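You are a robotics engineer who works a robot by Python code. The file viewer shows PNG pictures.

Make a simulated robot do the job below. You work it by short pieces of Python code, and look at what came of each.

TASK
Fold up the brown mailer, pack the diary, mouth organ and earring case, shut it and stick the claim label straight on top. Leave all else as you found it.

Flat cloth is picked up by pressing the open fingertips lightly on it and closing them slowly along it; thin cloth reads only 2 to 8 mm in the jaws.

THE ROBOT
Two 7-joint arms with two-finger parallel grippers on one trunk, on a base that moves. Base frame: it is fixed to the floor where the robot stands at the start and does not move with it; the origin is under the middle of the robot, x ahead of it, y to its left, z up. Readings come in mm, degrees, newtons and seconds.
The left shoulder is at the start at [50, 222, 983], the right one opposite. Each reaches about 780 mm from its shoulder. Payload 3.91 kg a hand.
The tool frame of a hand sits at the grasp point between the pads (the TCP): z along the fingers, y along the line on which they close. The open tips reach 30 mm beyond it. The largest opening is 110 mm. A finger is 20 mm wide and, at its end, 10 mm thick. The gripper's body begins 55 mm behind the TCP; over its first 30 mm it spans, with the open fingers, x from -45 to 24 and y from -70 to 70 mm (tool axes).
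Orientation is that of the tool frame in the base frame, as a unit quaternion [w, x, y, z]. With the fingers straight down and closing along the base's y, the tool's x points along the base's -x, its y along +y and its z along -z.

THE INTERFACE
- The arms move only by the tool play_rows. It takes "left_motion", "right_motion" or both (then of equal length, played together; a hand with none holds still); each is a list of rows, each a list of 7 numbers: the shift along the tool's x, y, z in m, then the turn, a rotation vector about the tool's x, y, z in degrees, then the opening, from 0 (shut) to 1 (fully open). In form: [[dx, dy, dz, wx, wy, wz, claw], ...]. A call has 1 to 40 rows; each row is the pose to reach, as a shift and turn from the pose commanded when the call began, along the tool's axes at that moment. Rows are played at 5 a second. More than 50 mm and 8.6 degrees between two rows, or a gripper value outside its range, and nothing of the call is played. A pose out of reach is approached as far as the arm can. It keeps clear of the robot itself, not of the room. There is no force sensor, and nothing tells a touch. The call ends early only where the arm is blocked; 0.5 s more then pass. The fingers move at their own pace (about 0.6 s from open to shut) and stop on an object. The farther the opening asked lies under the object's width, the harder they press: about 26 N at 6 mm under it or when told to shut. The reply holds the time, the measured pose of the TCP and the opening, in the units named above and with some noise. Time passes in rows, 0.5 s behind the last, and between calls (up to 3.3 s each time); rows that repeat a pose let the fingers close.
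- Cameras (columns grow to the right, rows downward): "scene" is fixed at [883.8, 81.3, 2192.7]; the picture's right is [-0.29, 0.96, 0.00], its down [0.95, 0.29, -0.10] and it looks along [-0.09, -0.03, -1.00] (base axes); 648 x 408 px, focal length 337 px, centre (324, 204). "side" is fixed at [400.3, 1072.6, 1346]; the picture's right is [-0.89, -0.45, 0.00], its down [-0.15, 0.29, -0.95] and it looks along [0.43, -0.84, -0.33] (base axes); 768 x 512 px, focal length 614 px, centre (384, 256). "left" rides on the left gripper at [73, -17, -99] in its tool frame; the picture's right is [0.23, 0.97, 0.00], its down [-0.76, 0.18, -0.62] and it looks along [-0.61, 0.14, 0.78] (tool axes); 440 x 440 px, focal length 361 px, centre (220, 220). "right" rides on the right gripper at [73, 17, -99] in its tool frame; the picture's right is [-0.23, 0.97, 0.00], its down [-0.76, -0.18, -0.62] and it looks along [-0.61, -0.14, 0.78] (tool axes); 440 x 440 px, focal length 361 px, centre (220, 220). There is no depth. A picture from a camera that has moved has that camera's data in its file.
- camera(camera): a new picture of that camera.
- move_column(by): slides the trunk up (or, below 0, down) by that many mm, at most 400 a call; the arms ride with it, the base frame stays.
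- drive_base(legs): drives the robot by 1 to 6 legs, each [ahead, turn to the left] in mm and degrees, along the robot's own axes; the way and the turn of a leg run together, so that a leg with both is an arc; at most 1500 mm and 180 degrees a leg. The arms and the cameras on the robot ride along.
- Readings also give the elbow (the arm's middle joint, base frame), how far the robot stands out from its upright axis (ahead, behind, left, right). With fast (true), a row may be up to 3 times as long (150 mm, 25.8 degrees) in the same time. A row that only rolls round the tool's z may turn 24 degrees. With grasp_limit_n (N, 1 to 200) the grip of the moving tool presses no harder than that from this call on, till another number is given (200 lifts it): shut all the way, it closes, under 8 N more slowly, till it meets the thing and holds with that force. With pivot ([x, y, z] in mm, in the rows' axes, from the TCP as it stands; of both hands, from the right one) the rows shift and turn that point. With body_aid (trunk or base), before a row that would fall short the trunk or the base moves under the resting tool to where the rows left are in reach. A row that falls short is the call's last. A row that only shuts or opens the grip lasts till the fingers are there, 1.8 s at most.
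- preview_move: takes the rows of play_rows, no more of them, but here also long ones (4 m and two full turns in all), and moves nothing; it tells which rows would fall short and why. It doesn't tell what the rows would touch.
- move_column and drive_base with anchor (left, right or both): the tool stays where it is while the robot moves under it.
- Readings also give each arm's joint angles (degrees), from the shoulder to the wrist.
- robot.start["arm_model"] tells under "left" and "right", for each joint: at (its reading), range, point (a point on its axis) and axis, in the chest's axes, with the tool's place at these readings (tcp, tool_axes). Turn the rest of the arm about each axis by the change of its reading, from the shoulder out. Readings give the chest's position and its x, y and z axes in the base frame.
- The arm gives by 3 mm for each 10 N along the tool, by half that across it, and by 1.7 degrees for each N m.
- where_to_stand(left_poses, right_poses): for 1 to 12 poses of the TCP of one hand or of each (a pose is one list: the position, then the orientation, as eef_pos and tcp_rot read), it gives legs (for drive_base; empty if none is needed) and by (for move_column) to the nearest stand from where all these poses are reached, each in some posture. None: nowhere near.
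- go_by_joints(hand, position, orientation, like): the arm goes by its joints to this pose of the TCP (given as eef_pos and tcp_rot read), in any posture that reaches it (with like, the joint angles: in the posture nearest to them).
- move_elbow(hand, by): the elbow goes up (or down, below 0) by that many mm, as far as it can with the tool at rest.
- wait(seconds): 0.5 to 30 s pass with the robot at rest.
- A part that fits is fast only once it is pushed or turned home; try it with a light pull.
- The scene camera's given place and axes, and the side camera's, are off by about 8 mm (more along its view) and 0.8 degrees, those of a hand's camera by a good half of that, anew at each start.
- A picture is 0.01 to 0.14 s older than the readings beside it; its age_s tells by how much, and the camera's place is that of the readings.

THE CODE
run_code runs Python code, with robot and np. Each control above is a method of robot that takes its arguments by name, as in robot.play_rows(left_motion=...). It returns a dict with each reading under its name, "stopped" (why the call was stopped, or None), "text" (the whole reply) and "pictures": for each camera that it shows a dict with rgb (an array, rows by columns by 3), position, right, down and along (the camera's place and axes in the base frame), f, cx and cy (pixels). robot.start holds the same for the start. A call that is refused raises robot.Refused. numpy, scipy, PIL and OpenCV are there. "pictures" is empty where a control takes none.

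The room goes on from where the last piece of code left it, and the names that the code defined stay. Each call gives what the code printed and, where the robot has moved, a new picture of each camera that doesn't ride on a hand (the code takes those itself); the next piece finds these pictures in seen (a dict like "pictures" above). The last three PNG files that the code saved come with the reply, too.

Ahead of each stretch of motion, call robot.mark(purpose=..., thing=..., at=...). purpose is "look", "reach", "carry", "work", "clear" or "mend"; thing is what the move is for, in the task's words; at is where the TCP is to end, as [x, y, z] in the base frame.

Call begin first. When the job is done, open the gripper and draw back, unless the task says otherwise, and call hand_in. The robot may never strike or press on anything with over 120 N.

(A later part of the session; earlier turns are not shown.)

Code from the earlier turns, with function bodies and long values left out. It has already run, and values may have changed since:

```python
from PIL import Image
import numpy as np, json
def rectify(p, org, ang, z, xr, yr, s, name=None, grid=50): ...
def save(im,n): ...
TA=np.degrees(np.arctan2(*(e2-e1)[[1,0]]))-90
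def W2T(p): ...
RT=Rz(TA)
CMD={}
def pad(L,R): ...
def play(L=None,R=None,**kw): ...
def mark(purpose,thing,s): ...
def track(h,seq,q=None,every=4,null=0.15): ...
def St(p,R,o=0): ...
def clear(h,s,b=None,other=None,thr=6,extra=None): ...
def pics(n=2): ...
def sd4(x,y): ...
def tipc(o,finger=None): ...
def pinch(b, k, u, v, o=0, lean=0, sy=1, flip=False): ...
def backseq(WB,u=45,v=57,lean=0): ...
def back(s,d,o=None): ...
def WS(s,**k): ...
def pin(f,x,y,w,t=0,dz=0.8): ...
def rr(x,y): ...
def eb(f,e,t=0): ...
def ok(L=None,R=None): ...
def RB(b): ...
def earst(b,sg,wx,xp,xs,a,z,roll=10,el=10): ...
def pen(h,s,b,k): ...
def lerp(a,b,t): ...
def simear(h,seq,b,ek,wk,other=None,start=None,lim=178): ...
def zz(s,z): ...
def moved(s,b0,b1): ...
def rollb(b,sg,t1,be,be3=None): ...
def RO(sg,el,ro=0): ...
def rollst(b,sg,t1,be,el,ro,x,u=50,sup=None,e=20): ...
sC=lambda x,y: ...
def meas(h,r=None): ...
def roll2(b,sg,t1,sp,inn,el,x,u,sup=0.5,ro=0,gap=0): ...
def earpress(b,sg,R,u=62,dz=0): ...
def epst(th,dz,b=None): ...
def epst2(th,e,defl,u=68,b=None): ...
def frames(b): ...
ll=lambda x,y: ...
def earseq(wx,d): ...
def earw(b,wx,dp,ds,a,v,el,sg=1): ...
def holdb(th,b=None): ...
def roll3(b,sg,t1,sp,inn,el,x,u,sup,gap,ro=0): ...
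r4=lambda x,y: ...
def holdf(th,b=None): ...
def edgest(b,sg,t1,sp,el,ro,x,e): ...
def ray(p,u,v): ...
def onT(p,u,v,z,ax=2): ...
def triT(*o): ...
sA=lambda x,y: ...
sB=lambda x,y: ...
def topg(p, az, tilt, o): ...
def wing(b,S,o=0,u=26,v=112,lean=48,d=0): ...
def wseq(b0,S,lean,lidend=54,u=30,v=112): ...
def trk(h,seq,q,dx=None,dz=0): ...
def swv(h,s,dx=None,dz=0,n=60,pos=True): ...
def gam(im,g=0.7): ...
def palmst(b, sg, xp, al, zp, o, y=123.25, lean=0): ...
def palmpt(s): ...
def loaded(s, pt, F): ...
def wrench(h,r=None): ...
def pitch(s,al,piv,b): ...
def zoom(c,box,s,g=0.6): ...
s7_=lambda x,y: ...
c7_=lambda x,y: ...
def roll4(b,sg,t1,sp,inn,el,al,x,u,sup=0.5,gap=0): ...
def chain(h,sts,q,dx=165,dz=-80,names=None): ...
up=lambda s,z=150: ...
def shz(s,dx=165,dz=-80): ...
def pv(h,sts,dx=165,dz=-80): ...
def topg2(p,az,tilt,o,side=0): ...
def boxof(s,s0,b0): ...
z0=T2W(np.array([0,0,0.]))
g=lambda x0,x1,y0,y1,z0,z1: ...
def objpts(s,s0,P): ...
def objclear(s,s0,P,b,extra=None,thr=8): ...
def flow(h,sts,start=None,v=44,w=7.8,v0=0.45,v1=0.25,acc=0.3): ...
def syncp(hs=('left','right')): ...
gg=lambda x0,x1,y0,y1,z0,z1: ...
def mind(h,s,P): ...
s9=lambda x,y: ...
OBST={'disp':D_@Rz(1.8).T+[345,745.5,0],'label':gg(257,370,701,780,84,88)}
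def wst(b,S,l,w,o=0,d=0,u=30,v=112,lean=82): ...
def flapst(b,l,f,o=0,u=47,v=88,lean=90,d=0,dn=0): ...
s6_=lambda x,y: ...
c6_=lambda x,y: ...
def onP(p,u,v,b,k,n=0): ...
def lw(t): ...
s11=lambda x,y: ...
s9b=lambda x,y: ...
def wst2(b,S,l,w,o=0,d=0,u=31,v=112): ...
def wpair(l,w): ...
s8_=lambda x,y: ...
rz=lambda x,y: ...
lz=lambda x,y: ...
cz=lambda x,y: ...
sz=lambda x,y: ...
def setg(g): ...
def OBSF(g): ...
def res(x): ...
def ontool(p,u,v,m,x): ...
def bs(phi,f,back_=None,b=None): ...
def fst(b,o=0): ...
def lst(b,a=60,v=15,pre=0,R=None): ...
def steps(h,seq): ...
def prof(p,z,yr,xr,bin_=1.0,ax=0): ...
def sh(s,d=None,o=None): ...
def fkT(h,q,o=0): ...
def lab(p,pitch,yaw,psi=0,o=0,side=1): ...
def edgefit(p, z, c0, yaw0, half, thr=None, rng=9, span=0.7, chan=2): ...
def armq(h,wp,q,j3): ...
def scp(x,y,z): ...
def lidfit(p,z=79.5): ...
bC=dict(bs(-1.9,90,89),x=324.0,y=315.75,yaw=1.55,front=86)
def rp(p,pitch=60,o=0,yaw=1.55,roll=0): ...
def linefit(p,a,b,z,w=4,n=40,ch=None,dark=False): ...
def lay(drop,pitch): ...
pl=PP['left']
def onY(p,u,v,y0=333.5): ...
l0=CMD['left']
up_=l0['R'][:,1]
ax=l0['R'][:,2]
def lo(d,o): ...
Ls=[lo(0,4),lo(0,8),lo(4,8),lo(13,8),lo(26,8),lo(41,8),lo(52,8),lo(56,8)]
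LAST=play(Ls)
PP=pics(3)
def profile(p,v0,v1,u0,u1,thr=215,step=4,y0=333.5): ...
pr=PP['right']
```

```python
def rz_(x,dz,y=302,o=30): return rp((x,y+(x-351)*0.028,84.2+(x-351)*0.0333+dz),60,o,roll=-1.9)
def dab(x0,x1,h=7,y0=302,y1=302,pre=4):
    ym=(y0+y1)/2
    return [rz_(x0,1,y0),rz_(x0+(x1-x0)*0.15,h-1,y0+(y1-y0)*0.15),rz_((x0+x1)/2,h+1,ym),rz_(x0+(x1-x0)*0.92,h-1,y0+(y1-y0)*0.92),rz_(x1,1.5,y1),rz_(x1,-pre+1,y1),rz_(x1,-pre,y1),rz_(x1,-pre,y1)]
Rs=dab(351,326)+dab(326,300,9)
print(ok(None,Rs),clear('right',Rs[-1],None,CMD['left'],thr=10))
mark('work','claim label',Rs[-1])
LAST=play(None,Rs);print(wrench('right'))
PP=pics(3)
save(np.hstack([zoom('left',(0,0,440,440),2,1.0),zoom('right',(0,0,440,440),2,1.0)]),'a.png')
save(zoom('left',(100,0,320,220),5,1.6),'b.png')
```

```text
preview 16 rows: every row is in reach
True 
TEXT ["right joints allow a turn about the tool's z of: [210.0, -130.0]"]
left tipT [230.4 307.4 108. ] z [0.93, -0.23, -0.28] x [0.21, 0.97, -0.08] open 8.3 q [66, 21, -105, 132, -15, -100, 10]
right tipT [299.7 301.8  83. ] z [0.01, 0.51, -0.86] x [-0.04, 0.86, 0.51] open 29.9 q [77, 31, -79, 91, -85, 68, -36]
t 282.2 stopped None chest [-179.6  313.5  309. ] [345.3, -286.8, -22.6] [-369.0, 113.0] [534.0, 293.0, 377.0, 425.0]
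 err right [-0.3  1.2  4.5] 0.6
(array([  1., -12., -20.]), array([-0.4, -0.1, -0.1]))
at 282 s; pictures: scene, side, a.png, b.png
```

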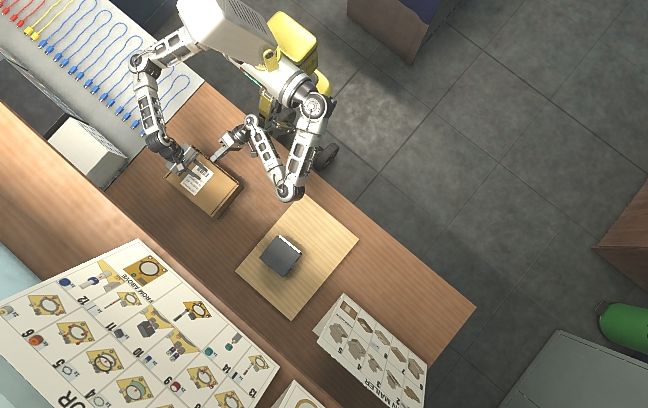

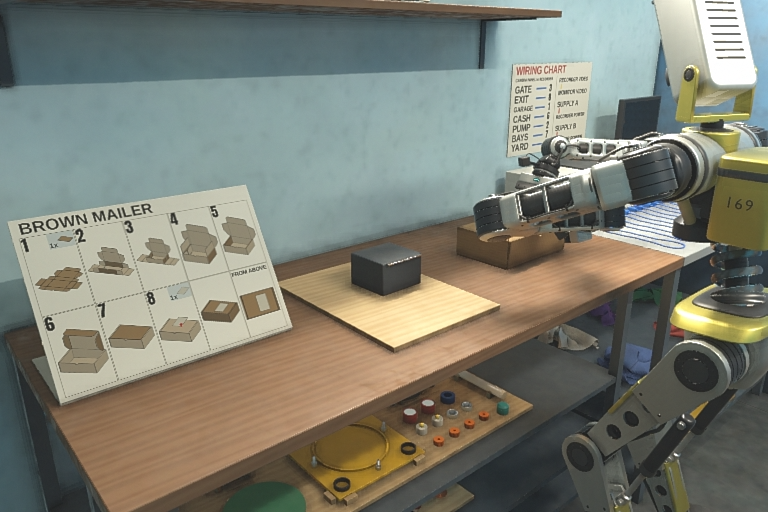

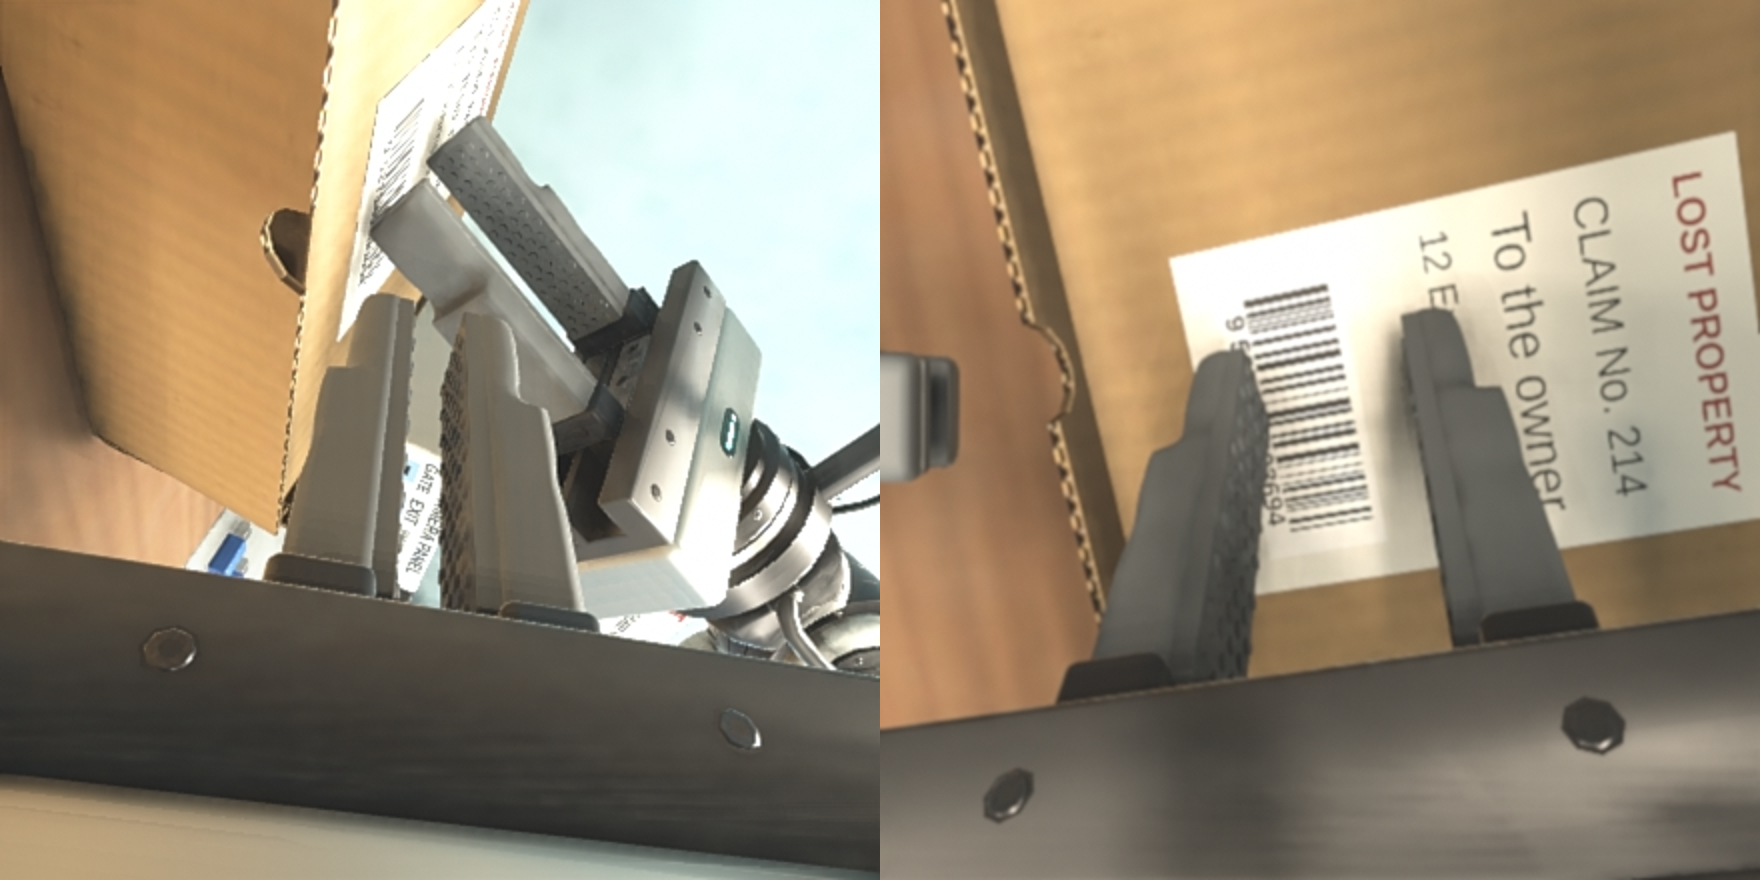

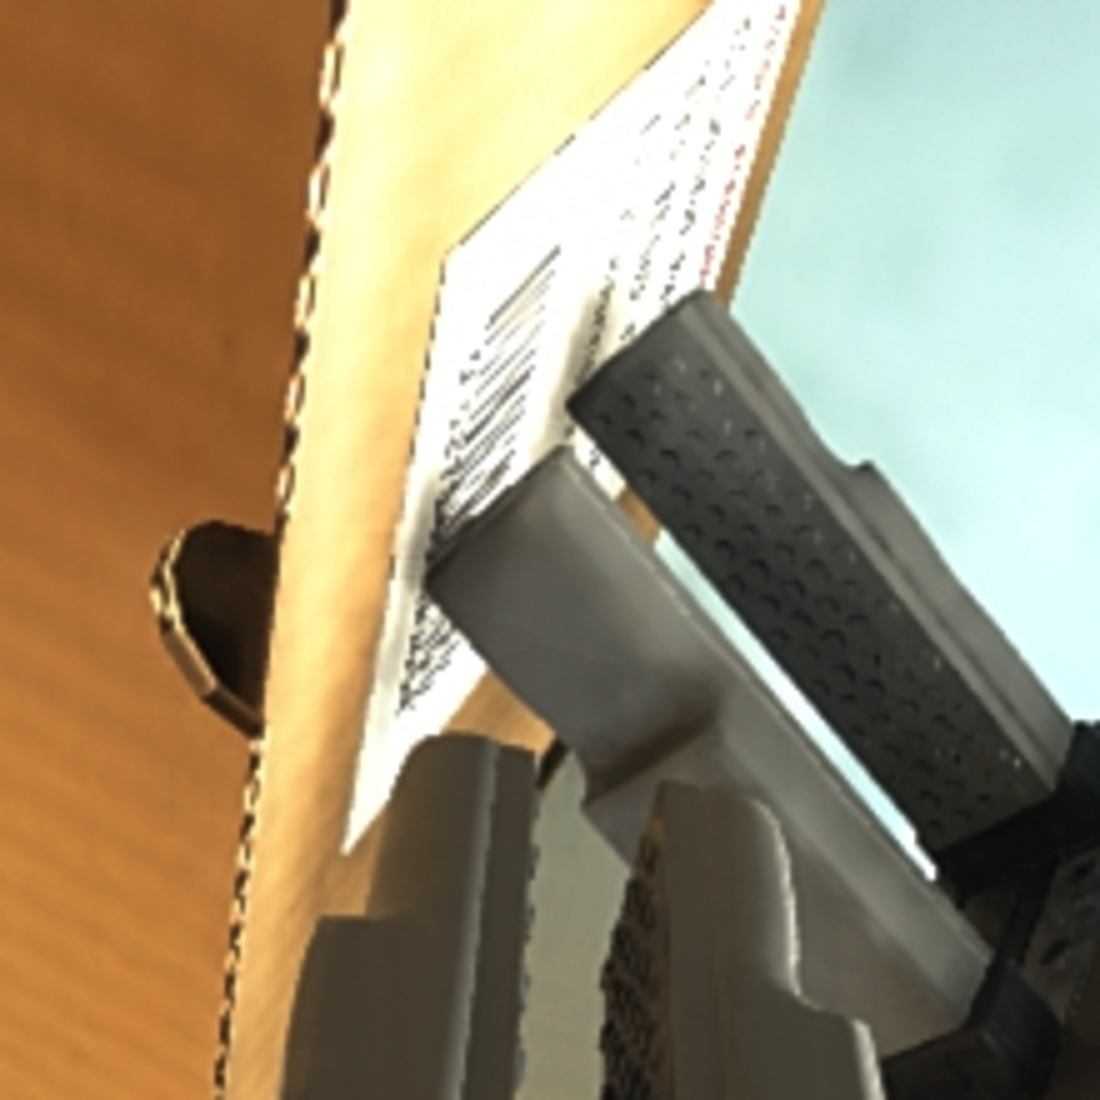

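```python
Rs=[rz_(300,1),rz_(300,8),rz_(301,16,299),rz_(302,21,296)]
mark('clear','claim label',Rs[-1])
LAST=play(None,Rs)
PP=pics(3)
save(np.hstack([zoom('left',(0,0,440,440),2,1.0),zoom('right',(0,0,440,440),2,1.0)]),'a.png')
save(zoom('left',(100,0,320,220),5,1.6),'b.png')
print(profile(PP['left'],0,52,170,260,step=3))
```

```text
TEXT ["right joints allow a turn about the tool's z of: [210.0, -130.0]"]
left tipT [230.7 307.4 109.6] z [0.93, -0.23, -0.28] x [0.21, 0.97, -0.08] open 8.3 q [66, 21, -105, 132, -15, -100, 10]
right tipT [302.7 295.2 104.2] z [0.01, 0.5, -0.86] x [-0.04, 0.86, 0.5] open 29.9 q [79, 32, -78, 91, -84, 71, -36]
t 283.5 stopped None chest [-179.3  313.5  308.9] [345.3, -286.8, -22.6] [-369.0, 113.0] [537.0, 293.0, 377.0, 429.0]
 err right [0.7 0.6 0.6] 0.4
[(317.2, -13.4), (310.7, -11.0), (306.0, -11.2), (302.4, -10.5), (310.2, -0.0), (299.8, -5.5), (296.1, -5.1), (293.2, -4.2), (289.7, -3.8), (288.4, -1.5), (285.0, -1.3), (281.3, -1.4), (279.8, 0.6), (275.6, -0.2), (272.2, -0.2), (269.0, -0.2), (265.9, -0.1)]
at 283 s; pictures: scene, side, a.png, b.png
```

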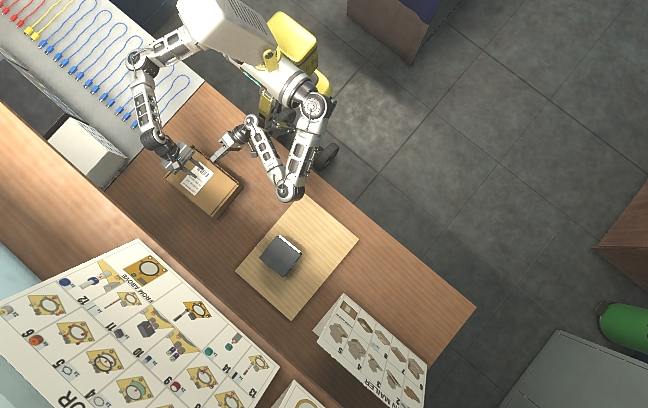

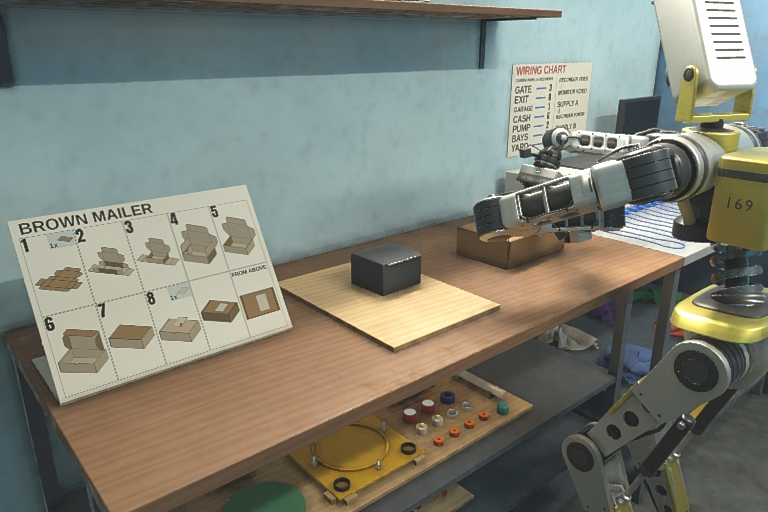

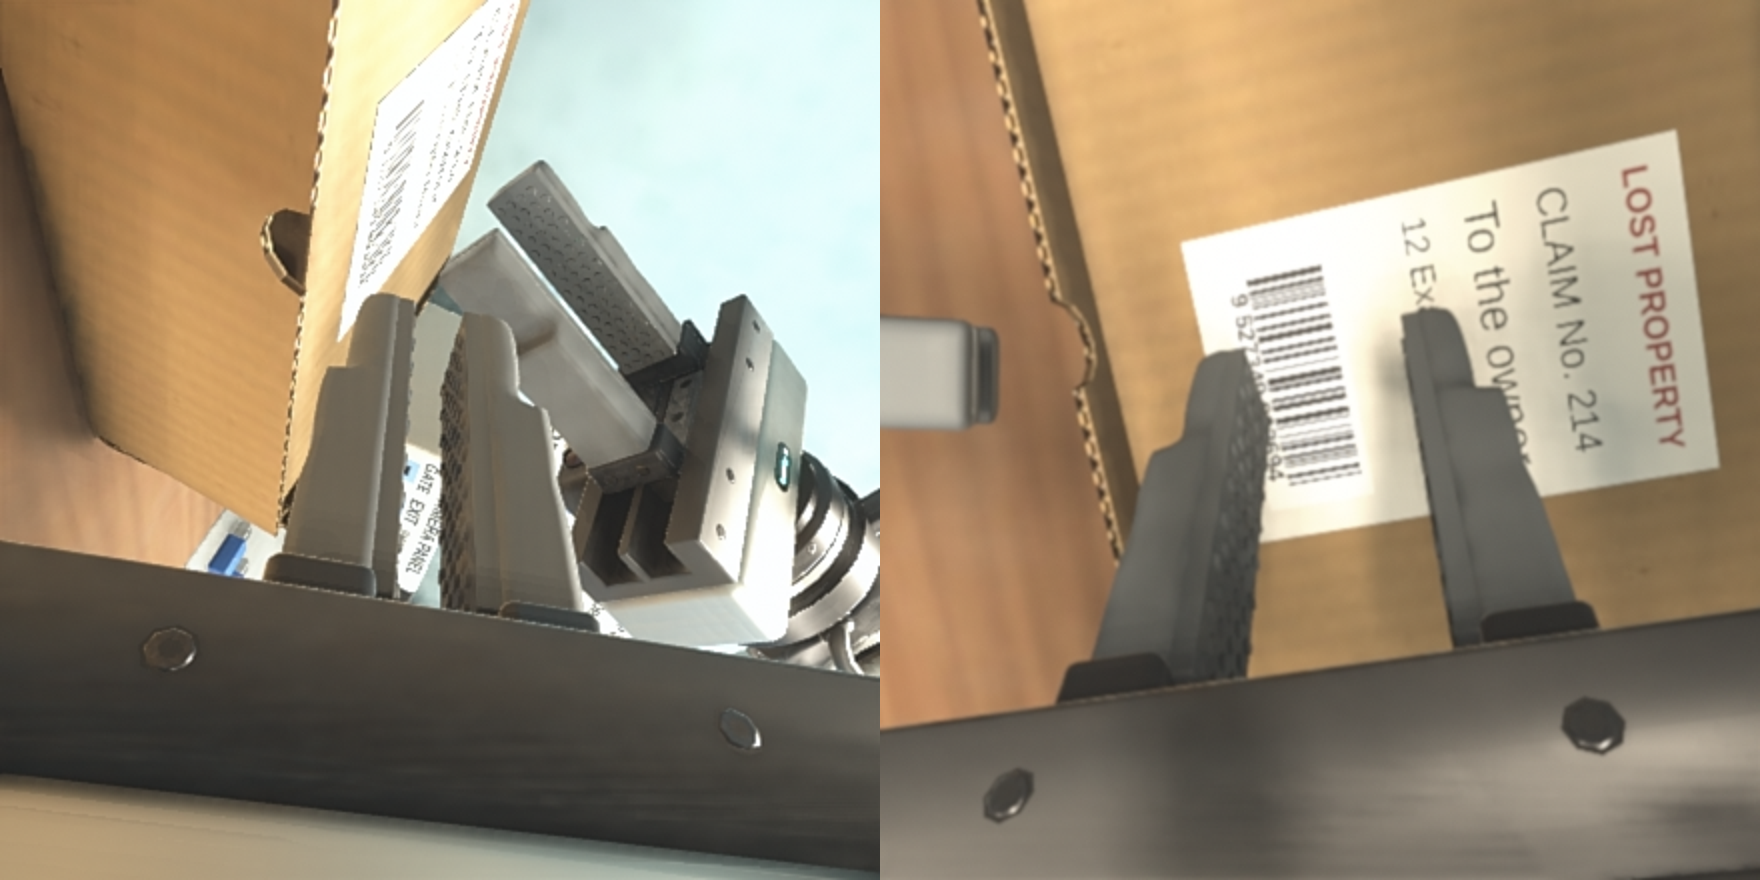

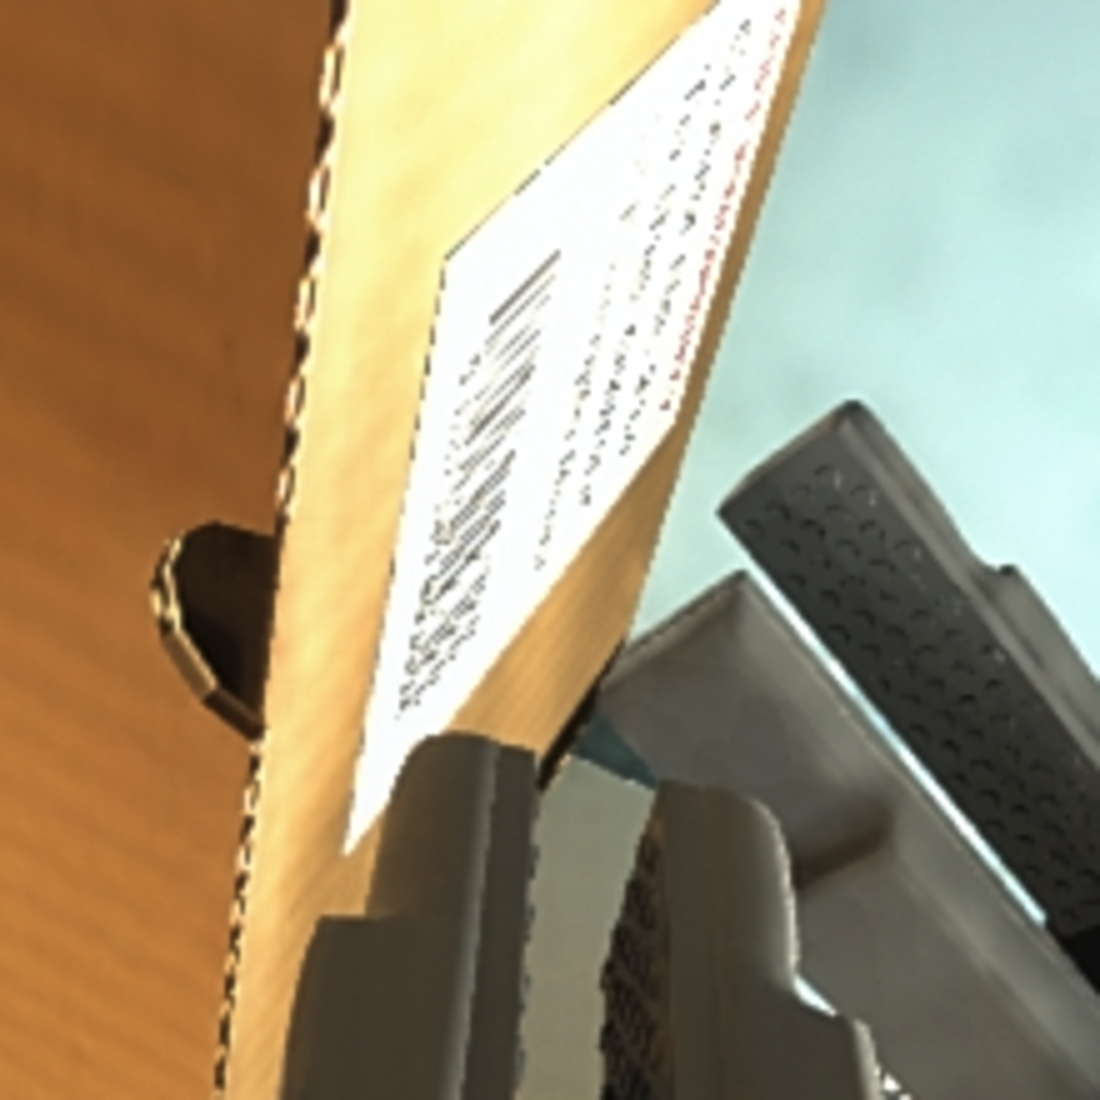

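```python
O=88;yl,yr_=329.5,278.5
Rs=[rz_(307,20,301,45),rz_(317,16,314,66),rz_(325,10,326,84),rz_(326.5,5,yl,O),rz_(326.5,1.5,yl,O),rz_(326.5,-3,yl,O),rz_(326.5,-4,yl,O),rz_(326.5,-4,yl,O)]
Rs+=[rz_(326.5,1,yl,O),rz_(326.6,6,yl-6,O),rz_(327,8,304,O),rz_(327.6,6,yr_+4,O),rz_(327.8,1.5,yr_,O),rz_(327.8,-3,yr_,O),rz_(327.8,-4,yr_,O),rz_(327.8,-4,yr_,O)]
print(ok(None,Rs),[clear('right',s,None,CMD['left'],thr=10) for s in Rs[::3]])
mark('work','claim label',Rs[-1])
LAST=play(None,Rs);print(wrench('right'))
PP=pics(3)
save(np.hstack([zoom('left',(0,0,440,440),2,1.0),zoom('right',(0,0,440,440),2,1.0)]),'a.png')
```

```text
preview 16 rows: every row is in reach
True ['', '', '', '', '', '']
TEXT ["right joints allow a turn about the tool's z of: [220.0, -130.0]"]
left tipT [230.4 307.5 109.6] z [0.93, -0.23, -0.28] x [0.21, 0.97, -0.08] open 8.3 q [66, 21, -105, 132, -15, -100, 10]
right tipT [328.3 278.9  83. ] z [0.01, 0.51, -0.86] x [-0.04, 0.86, 0.51] open 87.4 q [77, 31, -77, 84, -83, 71, -43]
t 286.7 stopped None chest [-179.6  313.6  308.9] [345.3, -286.8, -22.6] [-369.0, 113.0] [565.0, 293.0, 377.0, 427.0]
 err right [0.5 1.  3.5] 0.5
(array([ -4., -10., -15.]), array([-0.3, -0.1, -0. ]))
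at 287 s; pictures: scene, side, a.png
```

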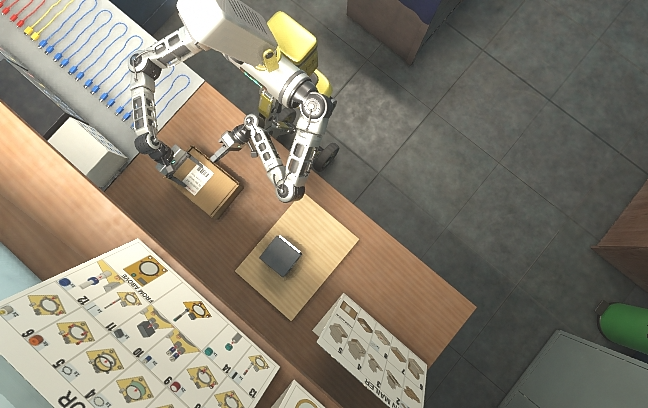

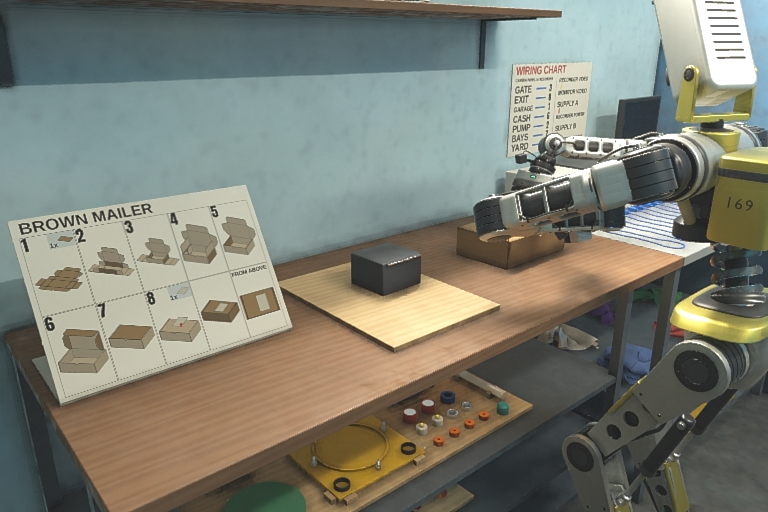

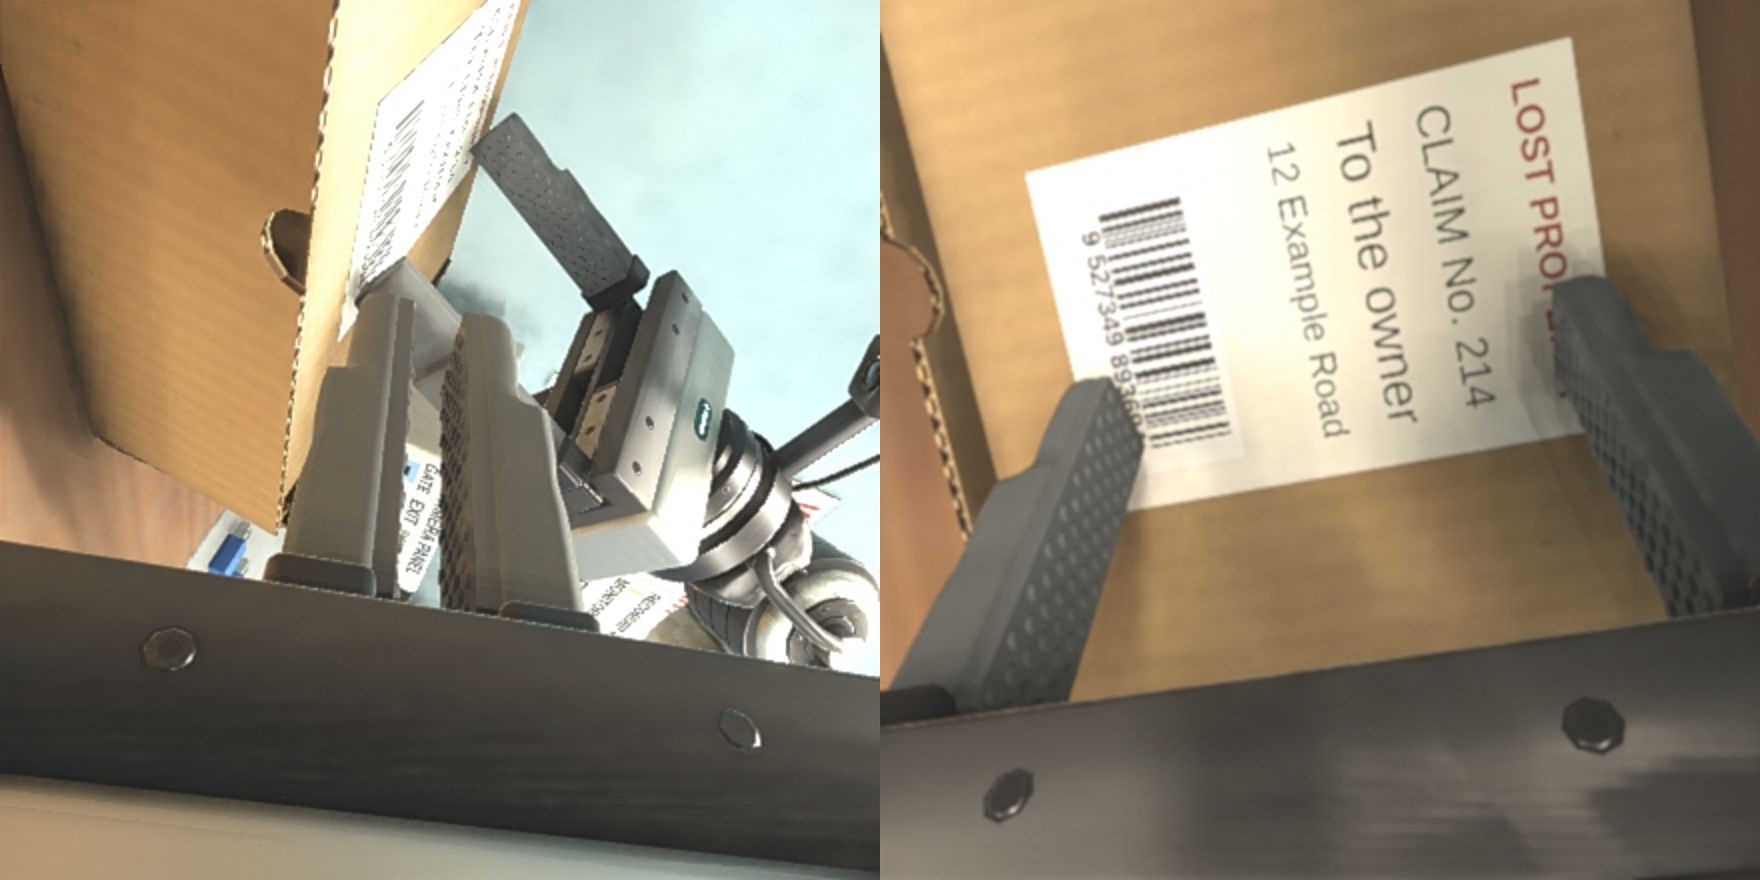

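```python
R0=CMD['right'];L0=CMD['left']
Rs=flow('right',[sh(R0,(0,-3,22),92),sh(R0,(-22,-35,95),110),sh(R0,(-45,-62,145),110)],v=26)
LE=lab((228,500,195),20,2,-52,110)
a=lerp(L0,LE,0.25);a['p']=np.array([228,345,138.]);a['o']=20
b_=lerp(L0,LE,0.65);b_['p']=np.array([230,425,175.]);b_['o']=80
Ls=flow('left',[a,b_,LE],v=32,w=6)
print(len(Ls),len(Rs),steps('left',Ls),steps('right',Rs))
track('left',Ls,every=2);track('right',Rs,every=4)
S,n=pad(Ls,Rs)
for i in range(n): print(i,clear('left',S['left'][i],bC,S['right'][i],thr=18,extra={'disp':OBST['disp']}),'|',clear('right',S['right'][i],bC,thr=10))
print(ok(Ls,Rs))
```

```text
10 9 (np.float64(29.0), np.float64(5.0)) (np.float64(24.4), np.float64(0.0))
  left 1 [  68.   33. -103.  140.  -15.  -89.    7.] m 4 e 0.0
  left 2 [  70.   44. -102.  144.  -14.  -77.    8.] m 0 e 5.9
  left 3 [  73.   56. -101.  144.  -12.  -62.    8.] m 0 e 32.7
  left 4 [  75.   68. -100.  144.  -10.  -46.    8.] m 0 e 37.4
  left 5 [ 77.  78. -99. 144.  -8. -29.   8.] m 0 e 17.2
  left 7 [ 58.  91. -77. 138.   2.  -0.   0.] m 6 e 1.2
  left 9 [ 55.  95. -72. 133.   0.  11.   3.] m 11 e 0.0
  right 3 [ 84.  36. -76.  89. -77.  76. -40.] m 39 e 0.0
  right 7 [ 92.  43. -74.  95. -69.  82. -38.] m 33 e 0.0
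  right 8 [ 93.  44. -75.  96. -69.  82. -38.] m 33 e 0.0
0  | tip+/lid:9 tip-/lid:9
1  | 
2  | 
3  | 
4  | 
5  | 
6  | 
7  | 
8  | 
9  | 
preview 10 rows: left hand would fall short: row 3, 4, 5, 6, 7, 8, 9, 10 (row 3: joint 4 at its end (1 is at the shoulder); short by 5.0 mm and 1.0 degrees; another posture of the arm reaches the last pose; with body_aid the robot looks for a place from which the rows are in reach)
False
at 287 s; pictures: scene, side
```

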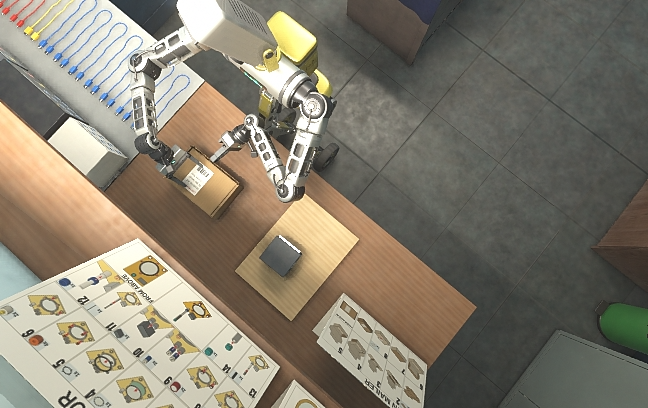

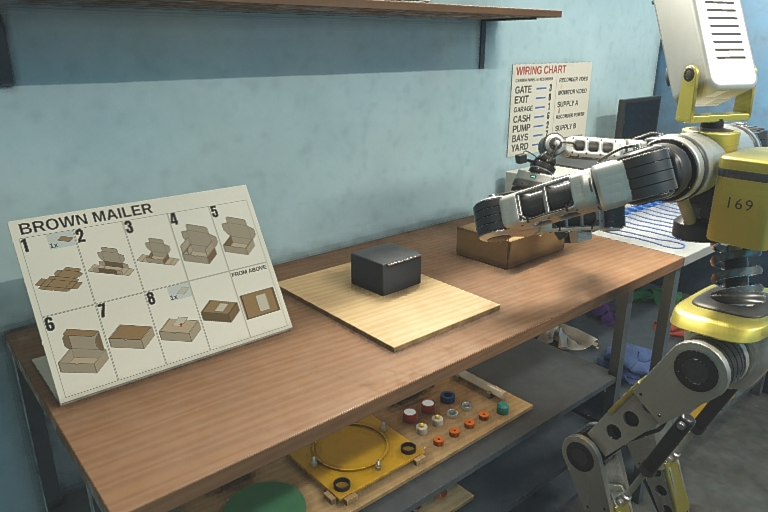

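```python
Rs=flow('right',[sh(R0,(0,-3,22),92),sh(R0,(-22,-50,90),110),sh(R0,(-45,-100,135),110)],v=26)
w0=L0['p']-220*L0['R'][:,2];w1=np.array([22,372,150.])
def lw_(t,o):
    s=lab((0,0,0),17-41*t,1.9,-15-3*t,o);s['p']=w0+(w1-w0)*t+220*s['R'][:,2];return s
Ls=flow('left',[lw_(0.25,14),lw_(0.5,50),lw_(0.8,110),lw_(1,110)],v=26,w=6)
print(len(Ls),len(Rs),steps('left',Ls),steps('right',Rs),Ls[-1]['p'])
track('left',Ls,every=2)
S,n=pad(Ls,Rs)
for i in range(n): print(i,clear('left',S['left'][i],bC,S['right'][i],thr=18,extra={'disp':OBST['disp']}),'|',clear('right',S['right'][i],bC,thr=10))
good=ok(Ls,Rs)
```

```text
10 10 (np.float64(14.2), np.float64(5.2)) (np.float64(23.0), np.float64(0.0)) [215.3 310.4 235.1]
  left 1 [  64.   22. -104.  132.  -23.  -99.    5.] m 12 e 0.0
  left 3 [  62.   24. -103.  132.  -35.  -97.   -0.] m 12 e 0.0
  left 5 [  59.   25. -102.  132.  -47.  -94.   -5.] m 12 e 0.0
  left 7 [  55.   26. -100.  132.  -59.  -90.   -9.] m 12 e 0.0
  left 9 [ 52.  27. -97. 132. -64. -86. -12.] m 12 e 0.0
0  | tip+/lid:8 tip-/lid:8
1  | 
2  | 
3  | 
4  | 
5  | 
6  | 
7  | 
8  | 
9  | 
preview 10 rows: every row is in reach
at 287 s; pictures: scene, side
```

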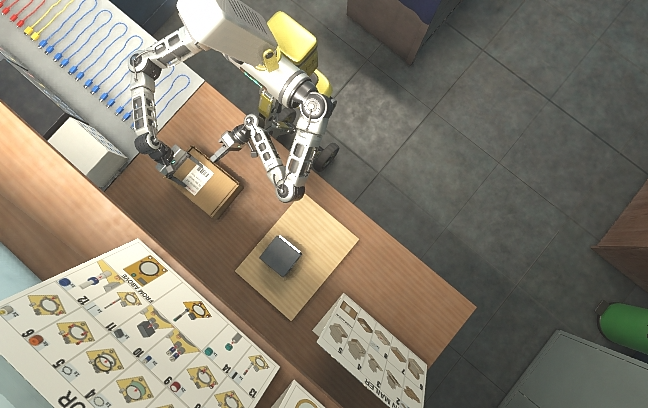

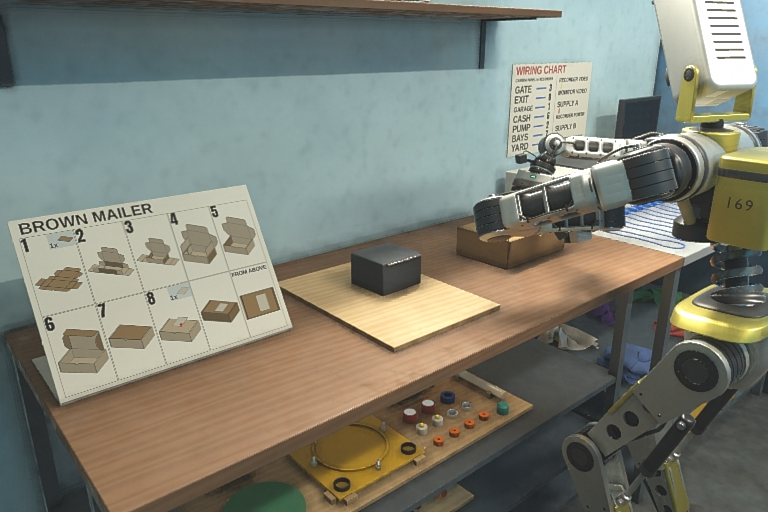

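```python
mark('clear','labelled mailer',Rs[-1])
LAST=play(Ls,Rs)
PP=pics(4);ps=PP['scene']
print(lidfit(ps));print(edgefit(ps,78.5,np.array([327.,296.]),1.6,(57.5,38.5)))
A=rectify(ps,z0[:2],TA,z0[2]+79,(200,440),(160,470),3.6);B=zoom('right',(0,0,440,440),2,1.0)
h=max(len(A),len(B));save(np.hstack([np.pad(A,((0,h-len(A)),(0,0),(0,0))),np.pad(B,((0,h-len(B)),(0,0),(0,0)))]),'a.png')
S0=robot.start['pictures']
def z2(im,box,s): 
    i=Image.fromarray(im).crop(box);return np.array(i.resize((i.width*s,i.height*s),Image.BICUBIC))
save(np.hstack([z2(S0['scene']['rgb'],(0,0,450,408),2),z2(ps['rgb'],(0,0,450,408),2)]),'b.png')
save(np.vstack([z2(S0['side']['rgb'],(0,130,768,512),2),z2(PP['side']['rgb'],(0,130,768,512),2)]),'c.png')
```

```text
TEXT ["left joints allow a turn about the tool's z of: [180.0, -190.0]", "right joints allow a turn about the tool's z of: [220.0, -130.0]"]
left tipT [216.6 310.8 235.4] z [0.88, -0.28, 0.38] x [0.25, 0.96, 0.12] open 108.4 q [66, 24, -110, 132, -58, -98, -6]
right tipT [281.1 178.2 214.5] z [0.01, 0.5, -0.87] x [-0.04, 0.87, 0.5] open 107.6 q [89, 49, -70, 96, -69, 86, -42]
t 289.2 stopped None chest [-178.3  313.9  309.4] [345.3, -286.8, -22.6] [-369.0, 113.0] [530.0, 293.0, 391.0, 503.0]
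 err left [1.3 0.4 0.3] 0.5
 err right [-1.7  0.3  0.1] 0.3
{'gapL': (np.float64(433.3), np.float64(1.44)), 'gapR': (np.float64(199.1), np.float64(1.33)), 'gapF': (np.float64(242.2), np.float64(1.81)), 'back': (np.float64(406.2), np.float64(1.74))}
{'far': (np.float64(58.8), np.float64(2.08), 29, np.float64(0.27)), 'near': (np.float64(57.2), np.float64(2.18), 26, np.float64(0.44)), 'left': (np.float64(39.1), np.float64(0.41), 24, np.float64(0.23)), 'right': (np.float64(38.6), np.float64(1.56), 24, np.float64(0.29))}
at 289 s; pictures: scene, side, a.png, b.png, c.png
```

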